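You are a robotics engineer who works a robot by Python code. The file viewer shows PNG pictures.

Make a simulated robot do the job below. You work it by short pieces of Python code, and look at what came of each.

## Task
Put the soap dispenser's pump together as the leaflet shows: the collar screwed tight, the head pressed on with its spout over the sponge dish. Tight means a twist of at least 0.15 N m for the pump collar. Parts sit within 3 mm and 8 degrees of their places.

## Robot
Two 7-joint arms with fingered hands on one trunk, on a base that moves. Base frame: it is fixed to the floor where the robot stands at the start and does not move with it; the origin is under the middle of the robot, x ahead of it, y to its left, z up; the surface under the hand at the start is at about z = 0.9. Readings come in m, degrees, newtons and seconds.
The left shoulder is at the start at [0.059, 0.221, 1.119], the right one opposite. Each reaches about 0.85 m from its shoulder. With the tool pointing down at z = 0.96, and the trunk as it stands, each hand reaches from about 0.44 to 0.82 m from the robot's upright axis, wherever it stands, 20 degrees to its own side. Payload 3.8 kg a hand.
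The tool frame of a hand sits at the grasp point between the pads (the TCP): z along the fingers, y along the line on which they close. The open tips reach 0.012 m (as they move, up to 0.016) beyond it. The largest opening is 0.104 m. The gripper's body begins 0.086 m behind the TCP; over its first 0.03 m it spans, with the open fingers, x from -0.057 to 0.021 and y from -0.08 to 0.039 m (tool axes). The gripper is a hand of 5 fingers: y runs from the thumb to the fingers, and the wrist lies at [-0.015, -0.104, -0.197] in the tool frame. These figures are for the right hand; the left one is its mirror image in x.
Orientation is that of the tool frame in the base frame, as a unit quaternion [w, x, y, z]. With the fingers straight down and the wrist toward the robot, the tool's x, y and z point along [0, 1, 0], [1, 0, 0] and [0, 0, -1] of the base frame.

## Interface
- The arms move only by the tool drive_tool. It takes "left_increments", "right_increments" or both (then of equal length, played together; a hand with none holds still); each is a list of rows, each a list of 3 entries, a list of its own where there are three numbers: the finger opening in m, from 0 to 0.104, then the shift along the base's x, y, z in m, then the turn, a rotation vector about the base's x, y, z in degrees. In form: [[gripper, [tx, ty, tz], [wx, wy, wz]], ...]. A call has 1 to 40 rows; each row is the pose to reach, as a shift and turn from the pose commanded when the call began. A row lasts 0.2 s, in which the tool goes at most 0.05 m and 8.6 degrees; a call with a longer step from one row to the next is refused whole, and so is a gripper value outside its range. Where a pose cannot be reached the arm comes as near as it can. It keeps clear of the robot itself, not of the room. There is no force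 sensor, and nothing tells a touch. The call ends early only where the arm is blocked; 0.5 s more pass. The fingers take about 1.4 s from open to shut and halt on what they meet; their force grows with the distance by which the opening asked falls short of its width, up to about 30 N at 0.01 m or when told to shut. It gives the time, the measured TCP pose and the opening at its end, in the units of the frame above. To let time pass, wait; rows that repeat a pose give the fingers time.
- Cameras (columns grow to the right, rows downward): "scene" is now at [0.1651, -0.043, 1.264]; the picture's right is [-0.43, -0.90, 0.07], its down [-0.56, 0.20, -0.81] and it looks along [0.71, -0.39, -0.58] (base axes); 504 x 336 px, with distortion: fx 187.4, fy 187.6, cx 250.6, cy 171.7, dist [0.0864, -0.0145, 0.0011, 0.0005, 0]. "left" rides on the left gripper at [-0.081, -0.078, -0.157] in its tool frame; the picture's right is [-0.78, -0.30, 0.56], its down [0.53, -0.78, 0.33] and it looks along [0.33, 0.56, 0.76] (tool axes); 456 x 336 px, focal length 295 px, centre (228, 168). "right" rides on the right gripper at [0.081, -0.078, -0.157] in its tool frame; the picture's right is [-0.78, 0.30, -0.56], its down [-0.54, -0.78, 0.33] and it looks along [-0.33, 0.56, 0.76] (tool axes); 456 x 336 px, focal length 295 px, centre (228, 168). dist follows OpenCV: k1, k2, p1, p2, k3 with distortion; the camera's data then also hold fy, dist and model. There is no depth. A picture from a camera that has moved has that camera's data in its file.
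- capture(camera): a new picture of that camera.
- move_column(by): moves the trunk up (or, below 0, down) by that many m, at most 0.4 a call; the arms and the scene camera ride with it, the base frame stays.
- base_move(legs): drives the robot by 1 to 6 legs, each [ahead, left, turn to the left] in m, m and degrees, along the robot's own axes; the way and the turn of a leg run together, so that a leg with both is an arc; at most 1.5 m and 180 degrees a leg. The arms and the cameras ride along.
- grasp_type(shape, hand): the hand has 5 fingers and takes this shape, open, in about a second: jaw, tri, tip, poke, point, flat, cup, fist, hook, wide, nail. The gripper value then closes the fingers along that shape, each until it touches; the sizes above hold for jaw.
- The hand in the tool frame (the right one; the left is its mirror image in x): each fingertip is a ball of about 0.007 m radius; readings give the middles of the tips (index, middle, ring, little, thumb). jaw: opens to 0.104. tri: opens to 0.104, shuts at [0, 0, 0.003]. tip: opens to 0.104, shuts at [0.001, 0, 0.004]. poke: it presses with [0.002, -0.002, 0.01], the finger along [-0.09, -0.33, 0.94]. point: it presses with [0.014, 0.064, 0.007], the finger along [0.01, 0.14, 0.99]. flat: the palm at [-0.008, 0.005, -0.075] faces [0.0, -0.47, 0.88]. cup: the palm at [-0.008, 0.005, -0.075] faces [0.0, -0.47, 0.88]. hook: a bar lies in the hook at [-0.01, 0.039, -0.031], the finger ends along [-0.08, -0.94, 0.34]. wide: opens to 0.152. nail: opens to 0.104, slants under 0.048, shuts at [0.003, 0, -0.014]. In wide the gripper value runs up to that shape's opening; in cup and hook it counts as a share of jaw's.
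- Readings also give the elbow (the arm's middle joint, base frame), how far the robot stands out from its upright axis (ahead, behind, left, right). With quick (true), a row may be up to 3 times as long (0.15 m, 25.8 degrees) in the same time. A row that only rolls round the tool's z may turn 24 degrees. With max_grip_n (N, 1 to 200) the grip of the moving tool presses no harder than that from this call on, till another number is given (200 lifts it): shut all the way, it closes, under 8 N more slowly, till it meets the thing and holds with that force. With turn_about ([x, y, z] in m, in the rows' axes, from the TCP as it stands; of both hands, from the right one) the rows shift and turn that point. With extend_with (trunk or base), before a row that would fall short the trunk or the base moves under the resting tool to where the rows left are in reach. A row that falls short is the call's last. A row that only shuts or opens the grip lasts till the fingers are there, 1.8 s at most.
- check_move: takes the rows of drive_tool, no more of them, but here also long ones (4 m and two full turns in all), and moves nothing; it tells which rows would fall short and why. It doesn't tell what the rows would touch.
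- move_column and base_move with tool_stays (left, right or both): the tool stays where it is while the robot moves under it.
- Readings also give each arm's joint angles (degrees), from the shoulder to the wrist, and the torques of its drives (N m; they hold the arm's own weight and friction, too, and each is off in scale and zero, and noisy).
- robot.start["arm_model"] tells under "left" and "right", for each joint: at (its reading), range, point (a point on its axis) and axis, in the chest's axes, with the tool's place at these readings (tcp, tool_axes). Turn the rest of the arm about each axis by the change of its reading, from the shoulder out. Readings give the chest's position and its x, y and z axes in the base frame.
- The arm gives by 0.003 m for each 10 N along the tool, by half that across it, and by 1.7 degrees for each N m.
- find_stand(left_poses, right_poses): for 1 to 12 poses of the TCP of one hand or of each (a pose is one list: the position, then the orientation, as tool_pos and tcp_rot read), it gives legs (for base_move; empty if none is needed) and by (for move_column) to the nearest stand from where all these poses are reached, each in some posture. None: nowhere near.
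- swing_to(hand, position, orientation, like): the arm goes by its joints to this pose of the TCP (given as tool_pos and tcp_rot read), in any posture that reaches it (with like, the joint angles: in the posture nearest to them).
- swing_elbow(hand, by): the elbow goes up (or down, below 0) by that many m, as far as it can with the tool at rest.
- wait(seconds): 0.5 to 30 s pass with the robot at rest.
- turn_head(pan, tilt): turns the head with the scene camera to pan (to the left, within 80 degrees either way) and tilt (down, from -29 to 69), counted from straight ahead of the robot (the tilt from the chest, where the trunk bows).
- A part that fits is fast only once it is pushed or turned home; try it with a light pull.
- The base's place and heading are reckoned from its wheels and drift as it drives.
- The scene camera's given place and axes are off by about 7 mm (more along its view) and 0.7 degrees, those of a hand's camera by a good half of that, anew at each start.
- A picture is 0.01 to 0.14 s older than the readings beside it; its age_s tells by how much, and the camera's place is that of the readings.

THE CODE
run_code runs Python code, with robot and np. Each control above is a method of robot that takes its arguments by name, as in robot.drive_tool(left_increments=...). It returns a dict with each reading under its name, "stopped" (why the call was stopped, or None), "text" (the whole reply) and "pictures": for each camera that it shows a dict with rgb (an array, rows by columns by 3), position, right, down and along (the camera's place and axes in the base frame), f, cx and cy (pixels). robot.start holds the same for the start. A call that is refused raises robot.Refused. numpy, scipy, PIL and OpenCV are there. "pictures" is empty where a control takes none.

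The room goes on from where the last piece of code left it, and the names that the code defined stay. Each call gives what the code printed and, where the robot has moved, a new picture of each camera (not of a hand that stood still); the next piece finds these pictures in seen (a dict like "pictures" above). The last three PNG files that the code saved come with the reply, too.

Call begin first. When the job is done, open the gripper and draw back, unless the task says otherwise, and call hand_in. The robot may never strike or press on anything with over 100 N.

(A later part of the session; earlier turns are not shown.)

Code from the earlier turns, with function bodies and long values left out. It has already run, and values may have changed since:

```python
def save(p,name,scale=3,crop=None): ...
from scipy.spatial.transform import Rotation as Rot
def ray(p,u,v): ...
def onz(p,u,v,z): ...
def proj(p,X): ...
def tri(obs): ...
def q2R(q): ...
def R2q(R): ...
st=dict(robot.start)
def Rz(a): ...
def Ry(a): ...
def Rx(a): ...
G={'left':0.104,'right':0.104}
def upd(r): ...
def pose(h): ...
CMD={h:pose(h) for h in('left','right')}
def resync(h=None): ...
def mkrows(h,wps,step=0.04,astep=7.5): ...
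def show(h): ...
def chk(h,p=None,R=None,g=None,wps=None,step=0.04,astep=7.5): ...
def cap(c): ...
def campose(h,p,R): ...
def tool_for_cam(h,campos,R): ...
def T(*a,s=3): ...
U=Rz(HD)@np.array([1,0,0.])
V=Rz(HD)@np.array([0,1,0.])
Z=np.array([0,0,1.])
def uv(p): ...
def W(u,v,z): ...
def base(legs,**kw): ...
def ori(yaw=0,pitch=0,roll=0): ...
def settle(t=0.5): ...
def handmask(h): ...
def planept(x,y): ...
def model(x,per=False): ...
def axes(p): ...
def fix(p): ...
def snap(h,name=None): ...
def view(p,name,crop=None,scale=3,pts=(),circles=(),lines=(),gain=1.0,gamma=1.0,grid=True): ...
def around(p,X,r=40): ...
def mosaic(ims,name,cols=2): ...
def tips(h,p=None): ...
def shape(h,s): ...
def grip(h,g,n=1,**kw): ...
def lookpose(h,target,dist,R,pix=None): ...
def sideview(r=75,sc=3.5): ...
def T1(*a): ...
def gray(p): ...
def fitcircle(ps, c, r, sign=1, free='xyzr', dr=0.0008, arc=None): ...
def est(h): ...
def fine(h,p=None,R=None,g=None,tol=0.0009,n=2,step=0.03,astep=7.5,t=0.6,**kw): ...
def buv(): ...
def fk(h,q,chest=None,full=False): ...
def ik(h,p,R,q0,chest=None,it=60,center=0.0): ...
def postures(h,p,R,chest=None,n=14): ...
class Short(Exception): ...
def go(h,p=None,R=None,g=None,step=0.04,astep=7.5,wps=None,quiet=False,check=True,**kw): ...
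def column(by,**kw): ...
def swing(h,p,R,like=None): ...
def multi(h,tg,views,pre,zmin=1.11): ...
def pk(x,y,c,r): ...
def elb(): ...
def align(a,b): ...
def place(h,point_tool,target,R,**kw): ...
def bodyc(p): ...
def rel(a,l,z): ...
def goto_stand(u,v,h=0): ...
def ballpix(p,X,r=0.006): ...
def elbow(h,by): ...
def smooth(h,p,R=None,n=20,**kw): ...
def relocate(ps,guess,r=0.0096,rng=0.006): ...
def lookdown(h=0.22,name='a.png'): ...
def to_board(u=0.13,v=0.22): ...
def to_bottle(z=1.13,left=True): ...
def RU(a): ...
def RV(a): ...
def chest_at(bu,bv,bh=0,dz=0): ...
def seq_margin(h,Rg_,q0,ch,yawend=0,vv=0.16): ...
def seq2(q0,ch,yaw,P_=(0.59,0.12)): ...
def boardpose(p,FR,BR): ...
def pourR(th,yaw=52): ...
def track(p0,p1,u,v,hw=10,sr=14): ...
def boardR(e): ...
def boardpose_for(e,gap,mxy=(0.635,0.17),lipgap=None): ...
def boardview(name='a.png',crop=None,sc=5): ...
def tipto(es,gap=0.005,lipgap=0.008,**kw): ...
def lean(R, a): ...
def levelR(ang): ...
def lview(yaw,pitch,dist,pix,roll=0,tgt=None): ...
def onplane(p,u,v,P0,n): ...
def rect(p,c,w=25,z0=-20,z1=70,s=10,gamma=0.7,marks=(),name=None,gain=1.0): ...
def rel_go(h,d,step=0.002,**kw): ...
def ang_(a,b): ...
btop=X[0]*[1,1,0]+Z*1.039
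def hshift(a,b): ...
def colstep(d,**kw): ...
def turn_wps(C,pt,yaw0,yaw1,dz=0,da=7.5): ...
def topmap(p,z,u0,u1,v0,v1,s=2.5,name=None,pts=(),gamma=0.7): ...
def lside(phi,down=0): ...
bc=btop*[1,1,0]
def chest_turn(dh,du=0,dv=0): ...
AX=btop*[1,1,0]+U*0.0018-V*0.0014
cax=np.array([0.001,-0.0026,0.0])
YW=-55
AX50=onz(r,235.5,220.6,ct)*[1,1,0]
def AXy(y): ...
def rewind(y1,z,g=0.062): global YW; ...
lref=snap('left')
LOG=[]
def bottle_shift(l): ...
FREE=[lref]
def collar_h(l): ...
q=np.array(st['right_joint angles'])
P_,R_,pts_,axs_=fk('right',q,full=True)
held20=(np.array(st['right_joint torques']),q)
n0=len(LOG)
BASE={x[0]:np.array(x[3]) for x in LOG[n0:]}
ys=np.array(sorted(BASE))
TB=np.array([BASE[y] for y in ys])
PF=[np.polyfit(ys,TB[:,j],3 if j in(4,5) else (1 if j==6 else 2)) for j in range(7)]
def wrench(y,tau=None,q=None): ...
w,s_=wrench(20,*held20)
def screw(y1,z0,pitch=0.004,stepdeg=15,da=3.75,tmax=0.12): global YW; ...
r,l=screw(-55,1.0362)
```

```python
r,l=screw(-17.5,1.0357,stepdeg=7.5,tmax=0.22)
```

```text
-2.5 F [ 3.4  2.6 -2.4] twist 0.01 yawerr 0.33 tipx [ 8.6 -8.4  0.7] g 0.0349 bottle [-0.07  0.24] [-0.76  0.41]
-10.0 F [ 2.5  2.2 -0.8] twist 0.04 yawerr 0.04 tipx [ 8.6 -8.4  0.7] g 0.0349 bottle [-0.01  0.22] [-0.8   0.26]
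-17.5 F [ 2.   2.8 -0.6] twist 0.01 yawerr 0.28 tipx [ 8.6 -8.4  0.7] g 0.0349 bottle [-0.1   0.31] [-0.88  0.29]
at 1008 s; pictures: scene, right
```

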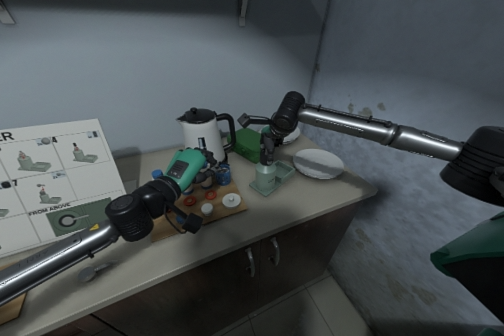

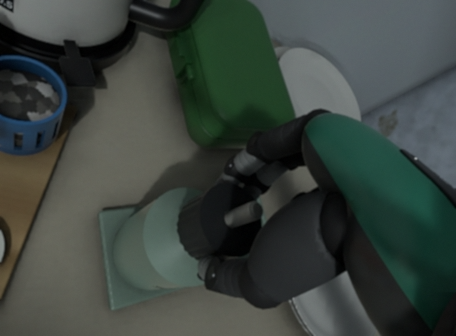

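```python
AX=AX-U*0.0007-V*0.0007;AX50=AX50-V*0.0003
r,l=screw(-55,1.0354,tmax=0.22)
ZC=1.036
r=rewind(50,ZC);FREE.append(snap('left'));print([collar_h(x) for x in FREE])
lref=FREE[-1]
grip('right',0.0,1,max_grip_n=10);settle(0.6)
r,l=screw(-55,ZC-0.0008,tmax=0.22)
```

```text
-32.5 F [ 2.5  2.3 -2.1] twist 0.06 yawerr 0.02 tipx [ 8.6 -8.4  0. ] g 0.0349 bottle [-0.24  0.33] [-0.63  0.53]
-47.5 F [ 2.4  1.3 -1.3] twist 0.23 yawerr 0.07 tipx [10.5 -8.4 -0.2] g 0.0348 bottle [-0.15  0.31] [-0.69  0.5 ]
STOP
right grip 0.0629 [[0.0092, 0.0376, 0.0043], [-0.0088, 0.0382, 0.0041], [-0.0247, -0.0072, -0.056], [-0.0357, -0.0084, -0.0626], [0.0002, -0.0389, 0.0035]] None
right t 1017.9 at [ 0.6991 -0.5792  1.0357] err [-0.2 -0.1 -0.3] [-0.3  0.   0.1] grip 0.0629 q [64.8, 61.0, -59.7, 80.4, 98.6, -63.9, -39.2]
[np.float64(14.7), np.float64(13.5), np.float64(13.2), np.float64(12.5)]
right grip 0.0377 [[0.0086, 0.0238, 0.0047], [-0.0097, 0.0228, 0.0035], [-0.0251, -0.0068, -0.0566], [-0.0366, -0.0082, -0.0625], [-0.0001, -0.0311, 0.0036]] None
35 F [ 0.1  0.9 -2. ] twist 0.04 yawerr 0.09 tipx [ 8.6 -8.6 -0.1] g 0.0374 bottle [0.01 0.04] [-0.04  0.12]
20 F [ 0.9  0.8 -1.3] twist -0.0 yawerr -0.19 tipx [ 8.6 -8.6 -0.1] g 0.0375 bottle [-0.14  0.07] [-0.07  0.13]
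5 F [ 1.3  2.4 -1.6] twist 0.03 yawerr 0.07 tipx [ 9.2 -9.3 -0.4] g 0.0373 bottle [0.07 0.23] [-0.31  0.32]
-10 F [-1.2  1.9  0.4] twist 0.07 yawerr 0.17 tipx [ 7.8 -9.  -0.4] g 0.0368 bottle [0.01 0.07] [-0.1   0.17]
-25 F [ 0.7  1.5 -2.5] twist 0.12 yawerr -0.28 tipx [ 7.8 -8.3 -0.3] g 0.0366 bottle [0.19 0.12] [-0.29  0.29]
-40 F [ 0.7  2.8 -1.3] twist 0.06 yawerr -0.07 tipx [ 7.8 -8.3  0. ] g 0.0373 bottle [0.02 0.2 ] [-0.35  0.3 ]
-55 F [ 2.4  1.4 -0.9] twist 0.12 yawerr 0.06 tipx [ 7.8 -8.3 -0.7] g 0.0373 bottle [-0.3   0.24] [-0.7   0.25]
at 1032 s; pictures: scene, right
```

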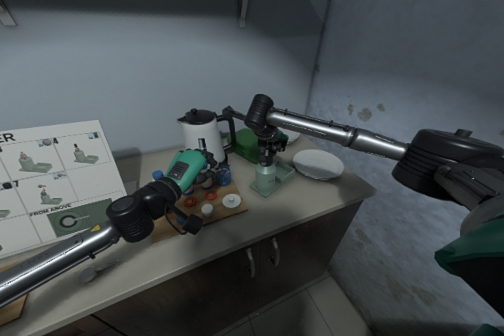

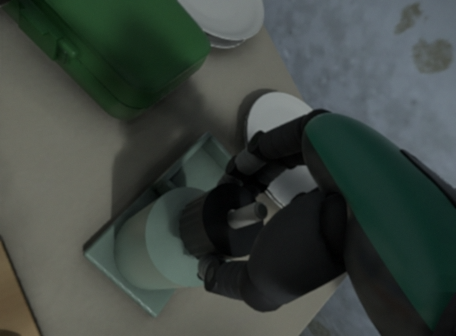

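```python
for k in range(2):
    ZC-=0.0008
    r=rewind(50,ZC);FREE.append(snap('left'));print([float(round(collar_h(x),1)) for x in FREE])
    lref=FREE[-1]
    grip('right',0.0,1,max_grip_n=10);settle(0.6)
    r,l=screw(-55,ZC-0.0008,tmax=0.3)
    if YW>-55 or max(np.abs(b).max() for b in bottle_shift(l))>1.5: break
mosaic([rect(x,btop,w=30,z0=-40,z1=40,s=7,gamma=0.55)[0] for x in FREE[-2:]+[l]],'a.png',cols=3)
```

```text
right grip 0.0612 [[0.008, 0.0378, 0.004], [-0.0073, 0.0378, 0.0035], [-0.0248, -0.007, -0.056], [-0.0363, -0.0072, -0.0634], [0.0001, -0.0388, 0.0026]] None
right t 1038.7 at [ 0.6985 -0.5791  1.0357] err [-0.9 -0.   0.5] [ 0.1 -0.   0.1] grip 0.0612 q [64.8, 61.0, -59.6, 80.2, 99.0, -64.0, -39.4]
[14.7, 13.5, 13.2, 12.5, 12.1]
right grip 0.0376 [[0.0085, 0.0237, 0.0038], [-0.0085, 0.0229, 0.0043], [-0.0251, -0.007, -0.058], [-0.0361, -0.008, -0.0645], [0.0002, -0.0302, 0.003]] None
35 F [ 0.5  0.4 -0.3] twist -0.06 yawerr -0.0 tipx [ 8.5 -8.5 -1. ] g 0.036 bottle [ 0.1  -0.03] [0.05 0.02]
20 F [-1.9  1.6 -0.2] twist 0.02 yawerr 0.15 tipx [ 8.4 -9.4  0.2] g 0.0366 bottle [0.11 0.02] [-0.02 -0.04]
5 F [ 1.4  0.7 -0.9] twist 0.02 yawerr 0.07 tipx [ 8.4 -9.4  0.2] g 0.036 bottle [ 0.11 -0.02] [-0.09  0.06]
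-10 F [ 0.7  2.3 -2.1] twist 0.06 yawerr -0.09 tipx [ 8.4 -9.1 -1.2] g 0.0365 bottle [-0.1   0.06] [-0.27  0.16]
-25 F [-1.4  3.4 -0.5] twist 0.01 yawerr -0.25 tipx [ 8.4 -9.1 -0.9] g 0.0366 bottle [0.14 0.09] [-0.23  0.16]
-40 F [ 2.1  2.3 -1.8] twist 0.09 yawerr -0.11 tipx [ 8.4 -9.1 -0.9] g 0.0366 bottle [-0.2   0.21] [-0.31  0.26]
-55 F [ 1.   0.6 -1.1] twist 0.13 yawerr -0.08 tipx [ 9.3 -8.4 -0.3] g 0.0372 bottle [0.38 0.08] [-0.02  0.15]
right grip 0.0607 [[0.0091, 0.0367, 0.0042], [-0.0094, 0.038, 0.0033], [-0.0254, -0.0071, -0.0561], [-0.0358, -0.0082, -0.0622], [-0.0002, -0.0393, 0.0035]] None
right t 1058.9 at [ 0.6994 -0.5789  1.0342] err [ 0.   0.2 -0.2] [-0.   0.  -0.2] grip 0.0607 q [65.1, 61.2, -60.7, 80.3, 99.1, -63.2, -39.2]
[14.7, 13.5, 13.2, 12.5, 12.1, 10.9]
right grip 0.0366 [[0.0087, 0.0247, 0.005], [-0.0085, 0.0232, 0.0038], [-0.0249, -0.0072, -0.0564], [-0.0361, -0.0083, -0.0642], [-0.0007, -0.0298, 0.0027]] None
35 F [-1.1 -0.7 -1.4] twist 0.03 yawerr 0.19 tipx [ 8.7 -8.3 -0.7] g 0.0355 bottle [-0.43 -0.03] [ 0.33 -0.2 ]
20 F [-2.5  2.2 -1.4] twist 0.0 yawerr 0.19 tipx [ 9.6 -8.3  0.2] g 0.0355 bottle [0.03 0.01] [ 0.08 -0.01]
5 F [-2.7  2.  -0.9] twist 0.11 yawerr -0.22 tipx [ 8.1 -8.3  0.4] g 0.0355 bottle [-0.18  0.03] [ 0.12 -0.06]
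-10 F [-1.4  3.4 -0.7] twist 0.05 yawerr -0.35 tipx [ 8.1 -8.3  0. ] g 0.0352 bottle [-0.11  0.24] [-0.1   0.19]
-25 F [-1.3  3.4 -0.9] twist 0.06 yawerr 0.03 tipx [ 8.2 -8.3  0. ] g 0.0352 bottle [-0.13  0.19] [-0.12  0.18]
-40 F [-0.6  3.3 -2.1] twist 0.1 yawerr -0.3 tipx [ 9.9 -8.3  0. ] g 0.0351 bottle [-0.31  0.18] [-0.21  0.2 ]
-55 F [ 0.7  2.6 -1.2] twist 0.07 yawerr 0.02 tipx [ 8.4 -8.3  0. ] g 0.0362 bottle [-0.6   0.42] [-0.32  0.38]
at 1072 s; pictures: scene, a.png
```

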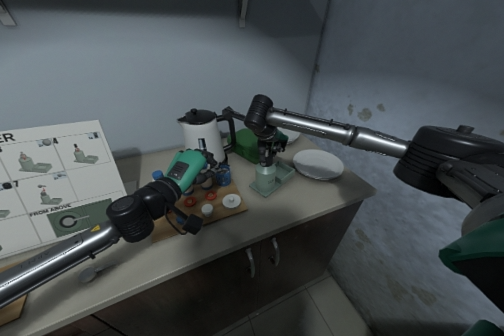

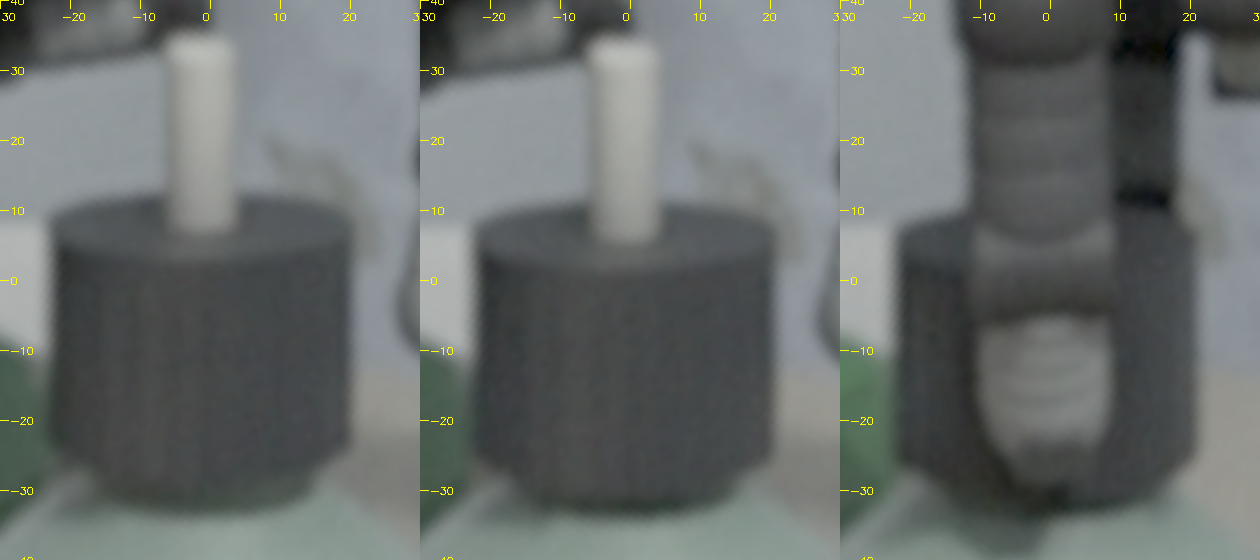

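```python
AX=AX-V*0.0006
for k in range(2):
    ZC-=0.0007
    r=rewind(50,ZC);FREE.append(snap('left'));print([float(round(collar_h(x),1)) for x in FREE])
    lref=FREE[-1]
    grip('right',0.0,1,max_grip_n=10);settle(0.6)
    r,l=screw(-55,ZC-0.0008,pitch=0.003,tmax=0.3)
    if YW>-55 or max(np.abs(b).max() for b in bottle_shift(l))>1.5: break
mosaic([rect(x,btop,w=30,z0=-40,z1=40,s=7,gamma=0.55)[0] for x in FREE[-2:]+[l]],'a.png',cols=3)
```

```text
right grip 0.0628 [[0.0083, 0.0378, 0.0047], [-0.0093, 0.0395, 0.0038], [-0.0248, -0.007, -0.0562], [-0.0359, -0.0077, -0.0614], [0.0002, -0.039, 0.0036]] None
right t 1079.6 at [ 0.6986 -0.5787  1.0332] err [-0.7  0.4 -0.5] [ 0.1 -0.2 -0.1] grip 0.0631 q [66.4, 61.5, -62.2, 80.2, 100.0, -62.8, -39.4]
[14.7, 13.5, 13.2, 12.5, 12.1, 10.9, 10.2]
right grip 0.0391 [[0.008, 0.0265, 0.0037], [-0.0093, 0.0218, 0.0047], [-0.0241, -0.0063, -0.055], [-0.0359, -0.0077, -0.0614], [-0.0002, -0.0325, 0.0029]] None
35 F [ 0.5  1.8 -1.4] twist -0.0 yawerr -0.04 tipx [ 9.4 -9.3 -0.2] g 0.0362 bottle [0.04 0.06] [-0.1  0.1]
20 F [0.2 2.5 0.2] twist -0.05 yawerr -0.15 tipx [ 7.8 -9.3  0. ] g 0.0359 bottle [-0.26  0.2 ] [-0.18  0.16]
5 F [0.7 1.7 1.1] twist 0.03 yawerr 0.21 tipx [ 7.3 -9.3  0.5] g 0.0358 bottle [0.   0.06] [-0.09  0.08]
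-10 F [1.4 3.3 0.5] twist 0.07 yawerr 0.13 tipx [ 7.3 -9.3 -0.7] g 0.0363 bottle [-0.08  0.14] [-0.12  0.12]
-25 F [1.1 2.5 1.1] twist 0.08 yawerr 0.12 tipx [ 7.3 -9.3 -0.4] g 0.0371 bottle [-0.68  0.3 ] [-0.94  0.03]
-40 F [1.7 1.7 1. ] twist 0.12 yawerr 0.39 tipx [ 9.4 -9.3 -0.3] g 0.036 bottle [-0.46  0.2 ] [-0.8  -0.08]
-55 F [ 2.7  1.9 -1.1] twist 0.18 yawerr 0.06 tipx [ 9.4 -9.3 -0.3] g 0.036 bottle [-0.56  0.31] [-1.57 -0.2 ]
STOP
at 1094 s; pictures: scene, a.png
```

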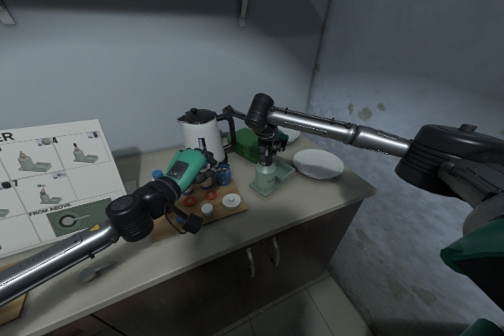

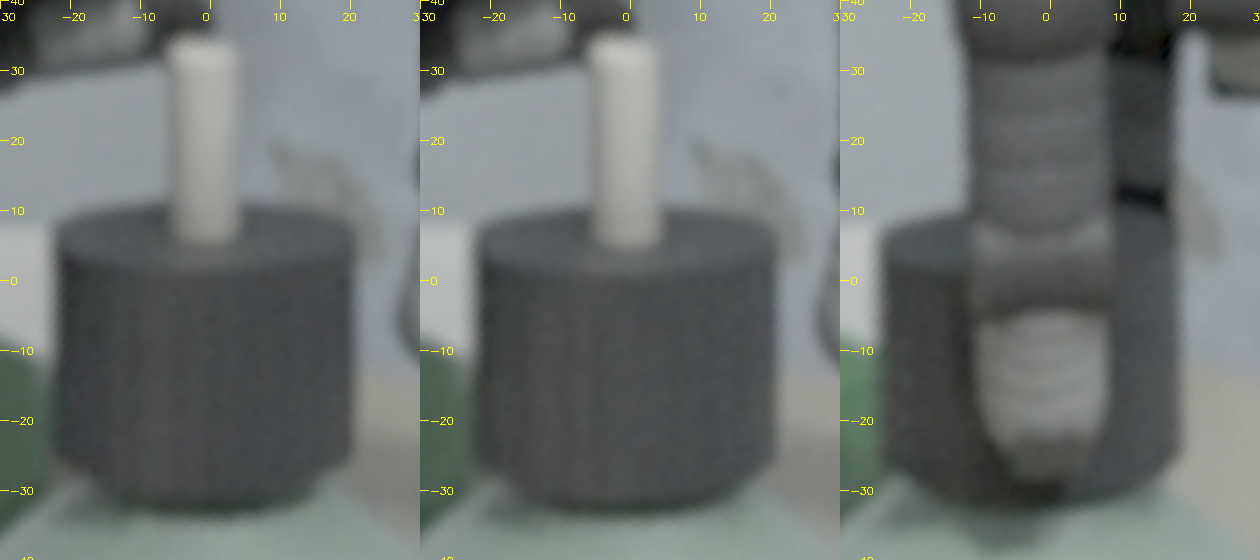

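```python
r=rewind(20,ZC);l=snap('left');FREE.append(l);print([float(round(collar_h(x),1)) for x in FREE],bottle_shift(l),[track(FREE[0],l,u,v) for u,v in ((377,275),(420,208))])
mosaic([rect(x,btop,w=60,z0=-150,z1=45,s=4,gamma=0.6)[0] for x in (FREE[0],l)],'a.png')
print(st['left_joint angles'])
for phi,dn in ((-80,25),(-85,25),(-85,30),(-90,25),(-90,30)):
    R_=lside(phi,dn);p_=bc+Z*0.968
    w=[(p_-R_[:,2]*0.09+Z*0.05,R_,None),(p_-R_[:,2]*0.07,R_,None),(p_,R_,None)]
    print(phi,dn,uv(w[0][0]),chk('left',wps=w)[:400])
```

```text
right grip 0.0614 [[0.0089, 0.0383, 0.004], [-0.0092, 0.0386, 0.0042], [-0.0252, -0.0072, -0.0559], [-0.036, -0.0072, -0.062], [0.0, -0.0387, 0.0034]] None
right t 1100.1 at [ 0.6981 -0.5813  1.0338] err [-0.6 -1.   0.1] [0.1 0.1 0. ] grip 0.0614 q [68.4, 67.7, -68.7, 94.5, 77.7, -53.4, 6.3]
[14.7, 13.5, 13.2, 12.5, 12.1, 10.9, 10.2, 9.5] [array([-0.14,  0.1 ], dtype=float32), array([-0.19,  0.22], dtype=float32)] [array([-0.34,  0.27], dtype=float32), array([-0.54,  0.57], dtype=float32)]
[60.9, 32.2, -80.9, 105.7, -20.8, -21.9, 84.5]
-80 25 [ 0.679  -0.4969  1.056 ] every row is in reach
-85 25 [ 0.686 -0.496  1.056] every row is in reach
-85 30 [ 0.6864 -0.4996  1.063 ] every row is in reach
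-90 25 [ 0.6932 -0.4957  1.056 ] every row is in reach
-90 30 [ 0.6932 -0.4993  1.063 ] every row is in reach
at 1100 s; pictures: scene, right, a.png
```

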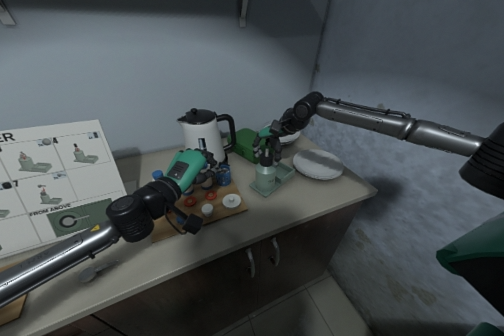

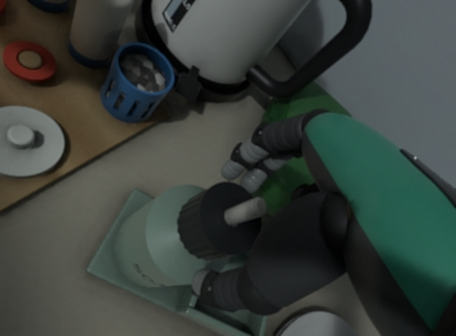

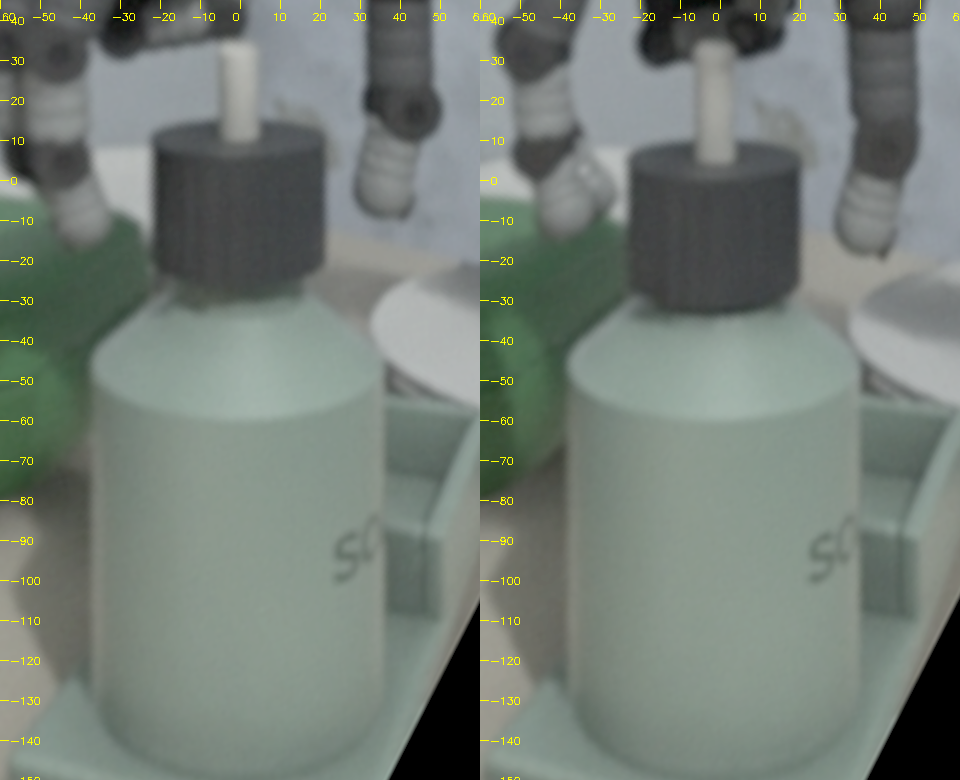

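```python
rel_go('right',Z*0.075,step=0.015)
go('right',CMD['right'][0]-V*0.05+Z*0.02,ori(20),quiet=True)
for phi,dn in ((-72,20),(-76,20),(-78,22),(-80,20)):
    R_=lside(phi,dn);p_=bc+Z*0.968
    w=[(p_-R_[:,2]*0.09+Z*0.06,R_,None),(p_-R_[:,2]*0.04,R_,None),(p_+R_[:,2]*0.01,R_,None)]
    print(phi,dn,uv(w[0][0]),chk('left',wps=w)[:300])
shape('left','jaw')
print(st['left_grip_width'],G,uv(pose('left')[0]))
```

```text
-72 20 [ 0.667  -0.4968  1.0588] every row is in reach
-76 20 [ 0.6727 -0.4952  1.0588] every row is in reach
-78 22 [ 0.6758 -0.4956  1.0617] every row is in reach
-80 20 [ 0.6785 -0.494   1.0588] every row is in reach
jaw 0.0969 [[-0.0057, 0.055, 0.0037], [0.0101, 0.0579, 0.0041], [0.0277, 0.0495, 0.0024], [0.0421, 0.0452, -0.0131], [-0.0001, -0.056, 0.0029]]
0.0969 {'left': 0.104, 'right': 0.062} [ 0.655  -0.3905  1.0839]
at 1104 s; pictures: scene, right, left
```

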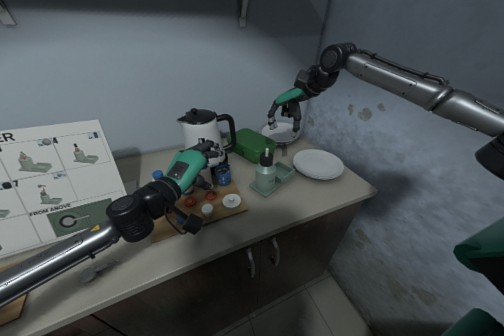

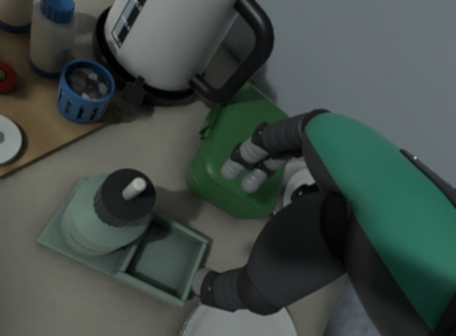

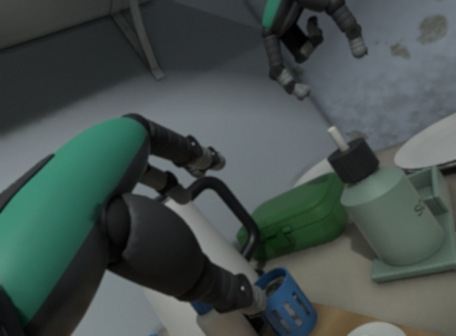

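```python
RL=lside(-74,20);bcl=bc+U*0.0007;pL=bcl+Z*0.968
smooth('left',pL-RL[:,2]*0.09+Z*0.06,RL,n=22)
settle(0.5)
r=snap('right');l=snap('left')
def handpts(p_,R_): return [p_+R_@np.array(x) for x in st['left_fingertips']]
fin=handpts(pL,RL);midp=handpts(pL-RL[:,2]*0.04,RL)
view(r,'a.png',(0,20,240,320),4,gamma=0.7,pts=fin,circles=[(bcl+Z*0.968,0.036),(bcl+Z*0.99,0.036)],lines=[np.array([a,b]) for a,b in zip(fin,midp)])
print(uv(st['left_elbow']),st['left_fingertips'])
```

```text
left t 1110.3 pos [ 0.4806 -0.681   1.059 ] err mm [0.9 1.3 0.2] rot err [0.1 0.1 0.3] grip 0.0973 q [38.1, 0.9, -58.8, 87.4, -9.8, -40.9, 119.8]
[ 0.3532 -0.0621  1.052 ] [[-0.0055, 0.0584, 0.0034], [0.0106, 0.059, 0.004], [0.0267, 0.0595, 0.001], [0.0431, 0.057, -0.0182], [0.0, -0.0594, 0.0009]]
at 1111 s; pictures: scene, left, a.png
```

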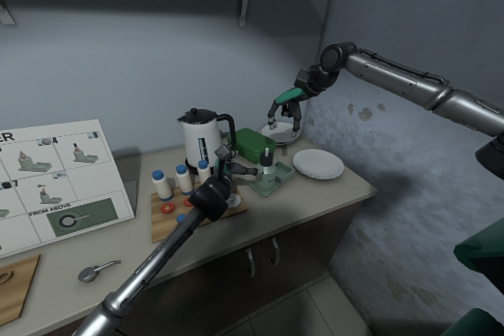

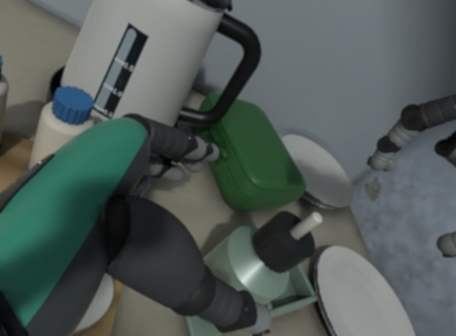

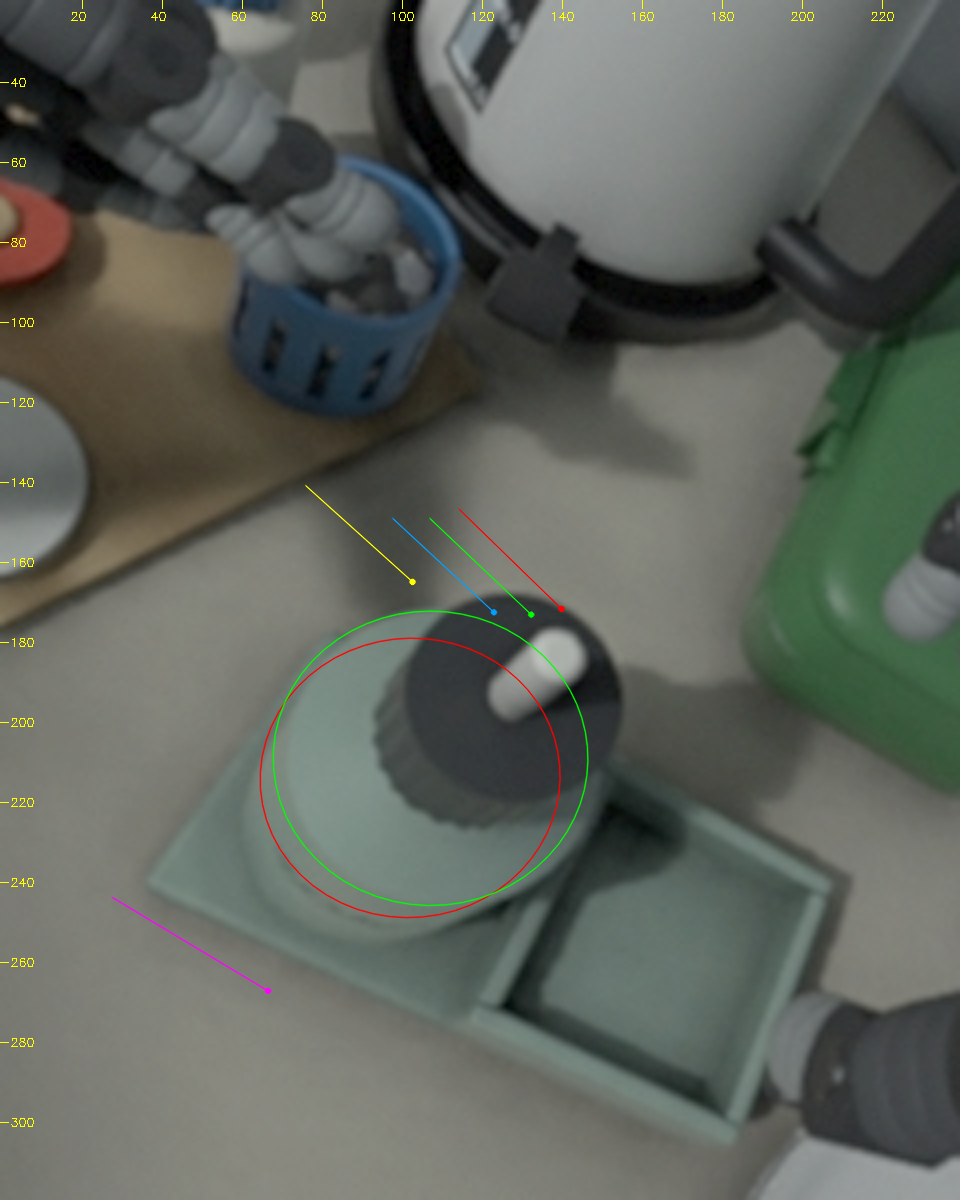

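```python
smooth('left',pL-RL[:,2]*0.04,RL,n=12);settle(0.5)
l=fine('left',pL,RL,step=0.008,n=1)
r=snap('right')
ctz=btop[2]+0.005
view(l,'a.png',(160,80,456,336),3,gamma=0.65,pts=list(tips('left')),circles=[(bcl+Z*ctz,0.022),(bcl+Z*0.99,0.036),(bcl+Z*1.0725,0.0045)])
view(r,'b.png',(0,80,240,320),4,gamma=0.7,pts=list(tips('left')))
```

```text
left t 1115.7 pos [ 0.4769 -0.7275  0.9821] err mm [-0.8  1.7  0.4] rot err [0.1 0.1 0.3] grip 0.0973 q [43.9, -6.1, -70.5, 65.1, -25.2, -31.3, 144.7]
left t 1118.3 at [ 0.6937 -0.5774  0.9677] err [-0.1 -0.1 -0.3] [0.1 0.  0.2] grip 0.0973 q [50.3, -15.9, -77.3, 47.2, -31.1, -27.5, 159.7]
at 1118 s; pictures: scene, left, a.png, b.png
```

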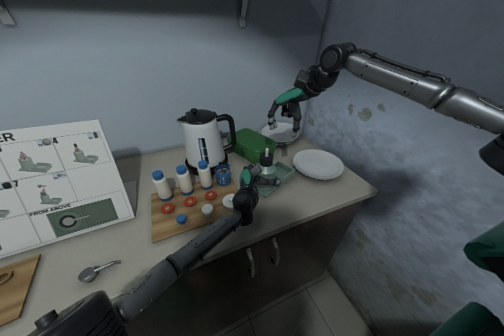

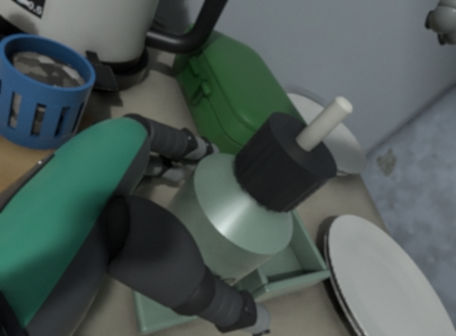

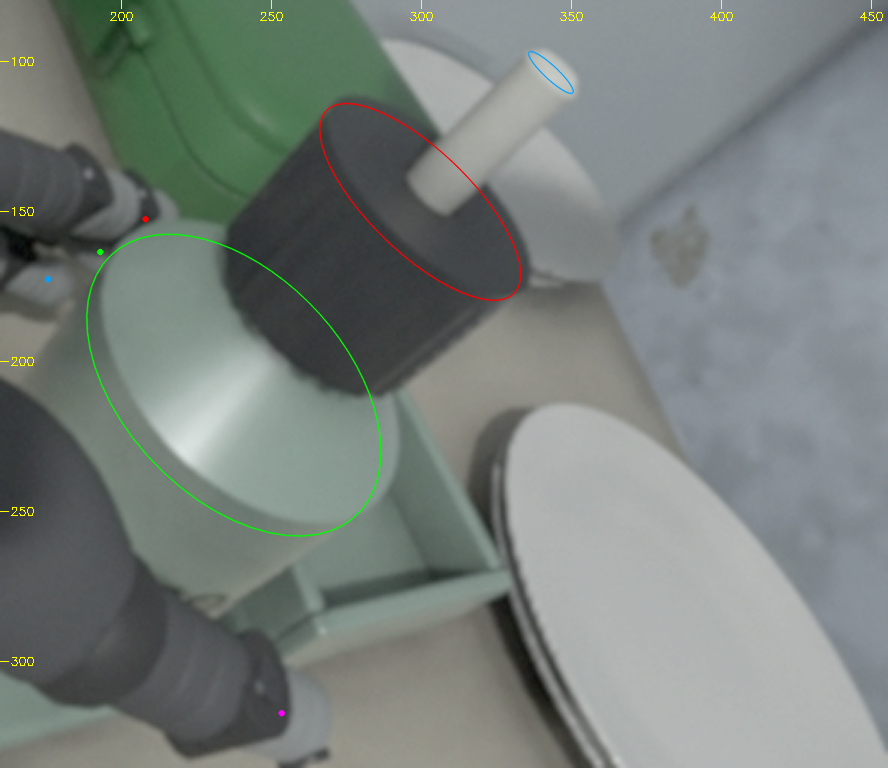

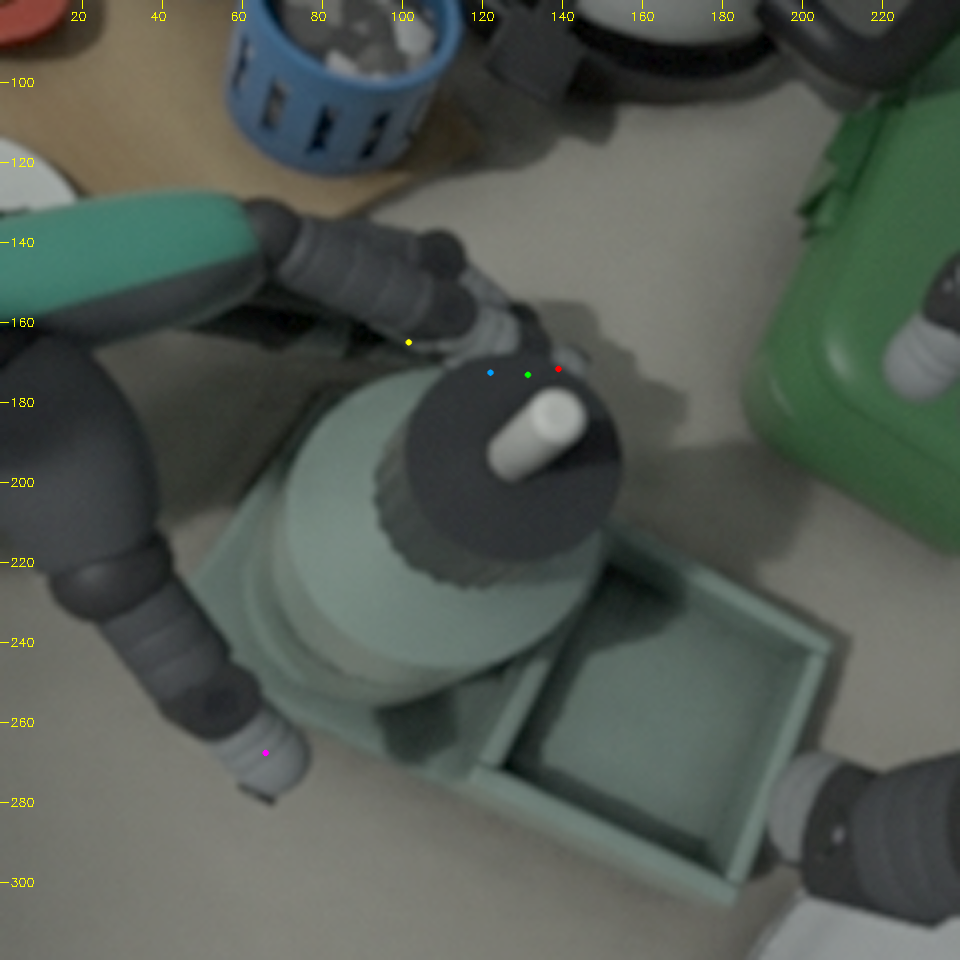

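```python
rpre=r
pL2=pL+Rz(-74)@U*0.006
l=fine('left',pL2,RL,step=0.003,n=1);lpre=l
grip('left',0.0,2,max_grip_n=4);settle(0.6)
grip('left',0.0,2,max_grip_n=15);settle(0.8)
l=snap('left');r=snap('right')
print(st['left_fingertips'],st['left_grip_width'])
print([track(rpre,r,u,v) for u,v in ((138,185),(205,242),(182,303),(120,273))],[track(lpre,l,u,v) for u,v in ((345,108),(325,272))])
view(l,'a.png',(130,80,456,336),3,gamma=0.65,pts=list(tips('left')))
```

```text
left t 1122.7 at [ 0.6961 -0.5837  0.9681] err [ 0.6 -0.7  0.1] [ 0.1 -0.   0.2] grip 0.0973 q [50.6, -17.8, -76.8, 44.4, -32.1, -26.7, 160.5]
left grip 0.0654 [[-0.0055, 0.0429, 0.0043], [0.0121, 0.043, 0.0039], [0.0272, 0.0429, -0.0008], [0.0421, 0.0387, -0.0133], [0.0, -0.0395, 0.0023]] None
left grip 0.0637 [[-0.006, 0.0413, 0.004], [0.0109, 0.0432, 0.0043], [0.0272, 0.0429, -0.0008], [0.0421, 0.0387, -0.0133], [-0.0006, -0.0378, 0.0034]] None
[[-0.006, 0.0413, 0.004], [0.0109, 0.0432, 0.0043], [0.0272, 0.0429, -0.0008], [0.0421, 0.0387, -0.0133], [-0.0006, -0.0378, 0.0034]] 0.0636
[array([-0.08, -0.35], dtype=float32), array([ 0.01, -0.17], dtype=float32), array([ 0.01, -0.29], dtype=float32), array([-0.  , -0.24], dtype=float32)] [array([-1.31, -0.83], dtype=float32), array([-0.68, -0.77], dtype=float32)]
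at 1127 s; pictures: scene, left, a.png
```

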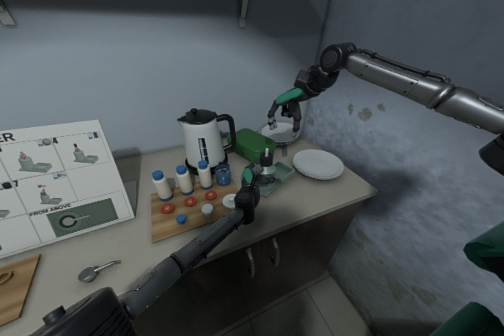

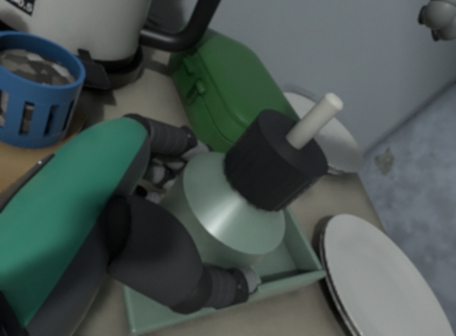

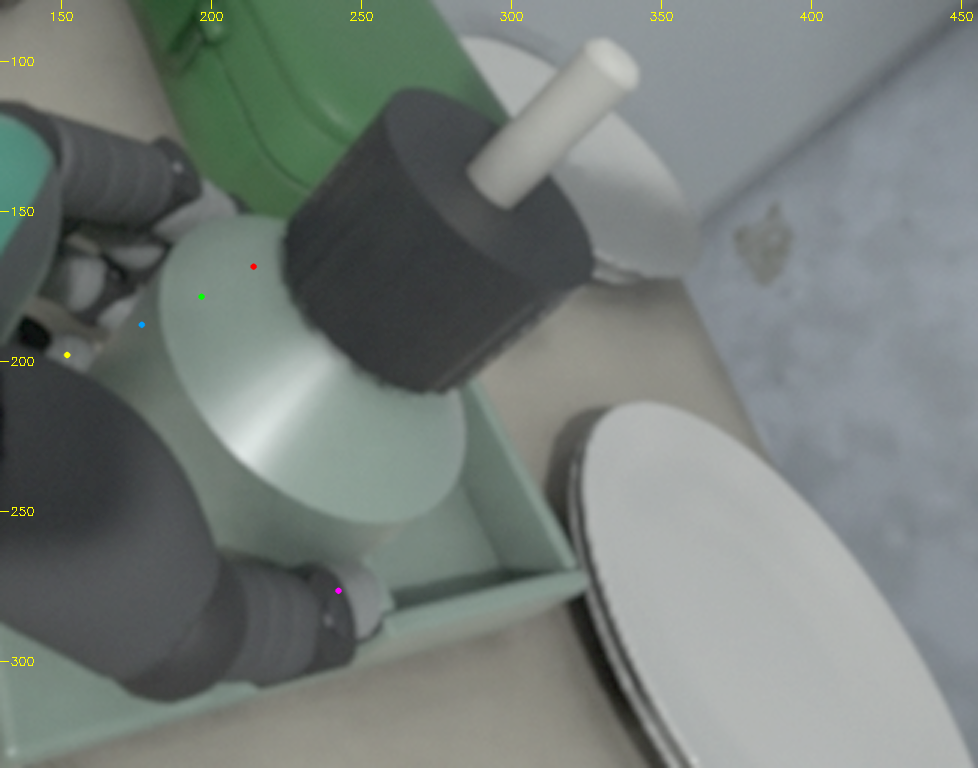

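```python
lref=snap('left')
def bottle_shift(l):
    o=[track(lref,l,u,v) for u,v in ((322,272),(136,320))]
    return [np.array([0,0]) if x is None else x for x in o]
def bottle_shift(l):
    o=[track(lref,l,u,v,hw=8,sr=7) for u,v in ((322,272),(136,319))]
    return [np.array([9,9]) if x is None else x for x in o]
print(bottle_shift(lref))
go('right',AXy(50)+Z*1.11-ori(50)@cax,ori(50),quiet=True);YW=50
ZC=1.033
go('right',AXy(50)+Z*1.06-ori(50)@cax,ori(50),step=0.015,quiet=True)
r=fine('right',AXy(50)+Z*ZC-ori(50)@cax,ori(50),step=0.008,n=1)
l=snap('left')
ct=btop[2]+0.0053
view(r,'b.png',(160,150,300,310),5,gamma=0.5,circles=[(AXy(50)+Z*ct,0.022),(AXy(50)+Z*ct,0.005)])
print(chk('right',wps=turn_wps(AXy(20)+Z*ZC,cax,50,-15)))
```

```text
[array([-0.  ,  0.05], dtype=float32), array([-0.12, -0.06], dtype=float32)]
right t 1132.2 at [ 0.6989 -0.5784  1.032 ] err [-0.4  0.7 -1. ] [ 0.3 -0.2  0.3] grip 0.0615 q [66.5, 61.6, -63.0, 80.2, 100.8, -62.3, -40.1]
every row is in reach
at 1132 s; pictures: scene, right, b.png
```

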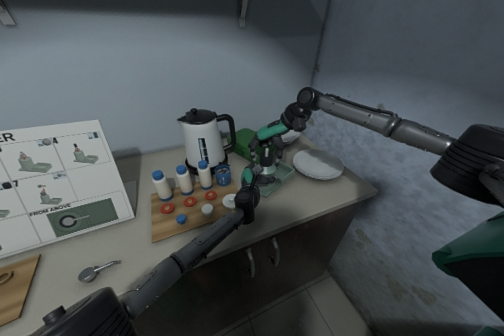

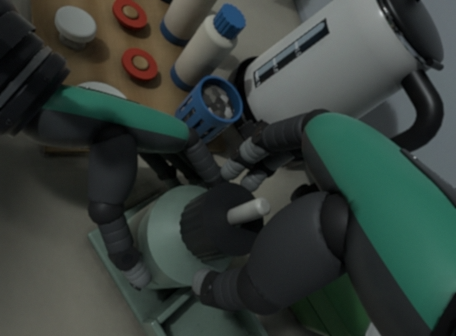

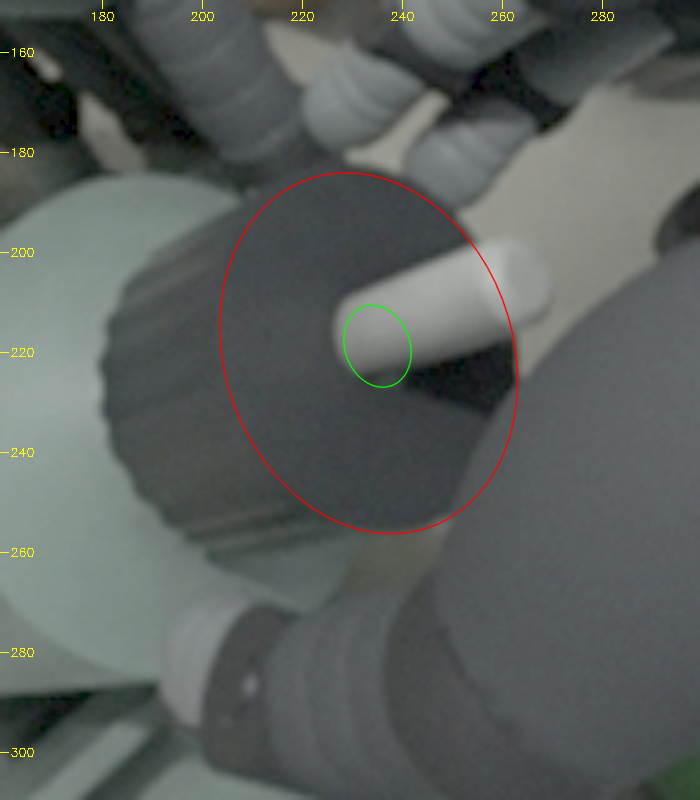

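```python
AX=AX+U*0.0002+V*0.0005;AX50=AX50+V*0.0007
grip('right',0.0,1,max_grip_n=14);settle(0.6)
print(uv(wrench(50)[0][:3]).round(1),wrench(50)[0][5].round(2))
n0=len(LOG)
r,l=screw(-10,ZC-0.0005,pitch=0.003,stepdeg=10,da=2.5,tmax=0.3)
mosaic([view(x[1],None,(170,170,280,280),3,gamma=0.45,grid=False) for x in LOG[n0:]],'b.png',cols=3)
```

```text
right grip 0.039 [[0.0092, 0.0237, 0.0041], [-0.0092, 0.0226, 0.0032], [-0.0244, -0.0071, -0.0575], [-0.0356, -0.0084, -0.0632], [-0.0005, -0.0294, 0.0028]] None
[-0.6  0.2 -0.8] 0.01
40 F [ 0.3  2.8 -1.3] twist -0.03 yawerr 0.21 tipx [ 7.8 -8.7  0. ] g 0.0377 bottle [-0.97 -0.34] [-1.04 -0.89]
30 F [-2.5  1.4 -0.7] twist 0.0 yawerr 0.31 tipx [ 8.7 -7.9 -1.2] g 0.0363 bottle [-1.   -0.36] [-1.09 -0.85]
20 F [-2.1  2.2  0.6] twist 0.08 yawerr 0.44 tipx [ 7.9 -8.8 -0.1] g 0.0357 bottle [-0.96 -0.33] [-1.06 -0.96]
10 F [-1.9  3.1 -0.5] twist 0.06 yawerr 0.44 tipx [ 8.7 -9.4 -1.1] g 0.0354 bottle [-1.15 -0.47] [-1.05 -0.31]
0 F [-2.6  1.9  0.1] twist 0.05 yawerr 0.23 tipx [ 9.4 -9.4 -1.3] g 0.0358 bottle [-1.05 -0.4 ] [-1.12 -0.68]
-10 F [-2.6  3.4  0.1] twist 0.05 yawerr 0.28 tipx [ 9.4 -9.4  0.2] g 0.0347 bottle [-1.11 -0.52] [-1.17 -0.5 ]
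at 1144 s; pictures: scene, right, b.png
```

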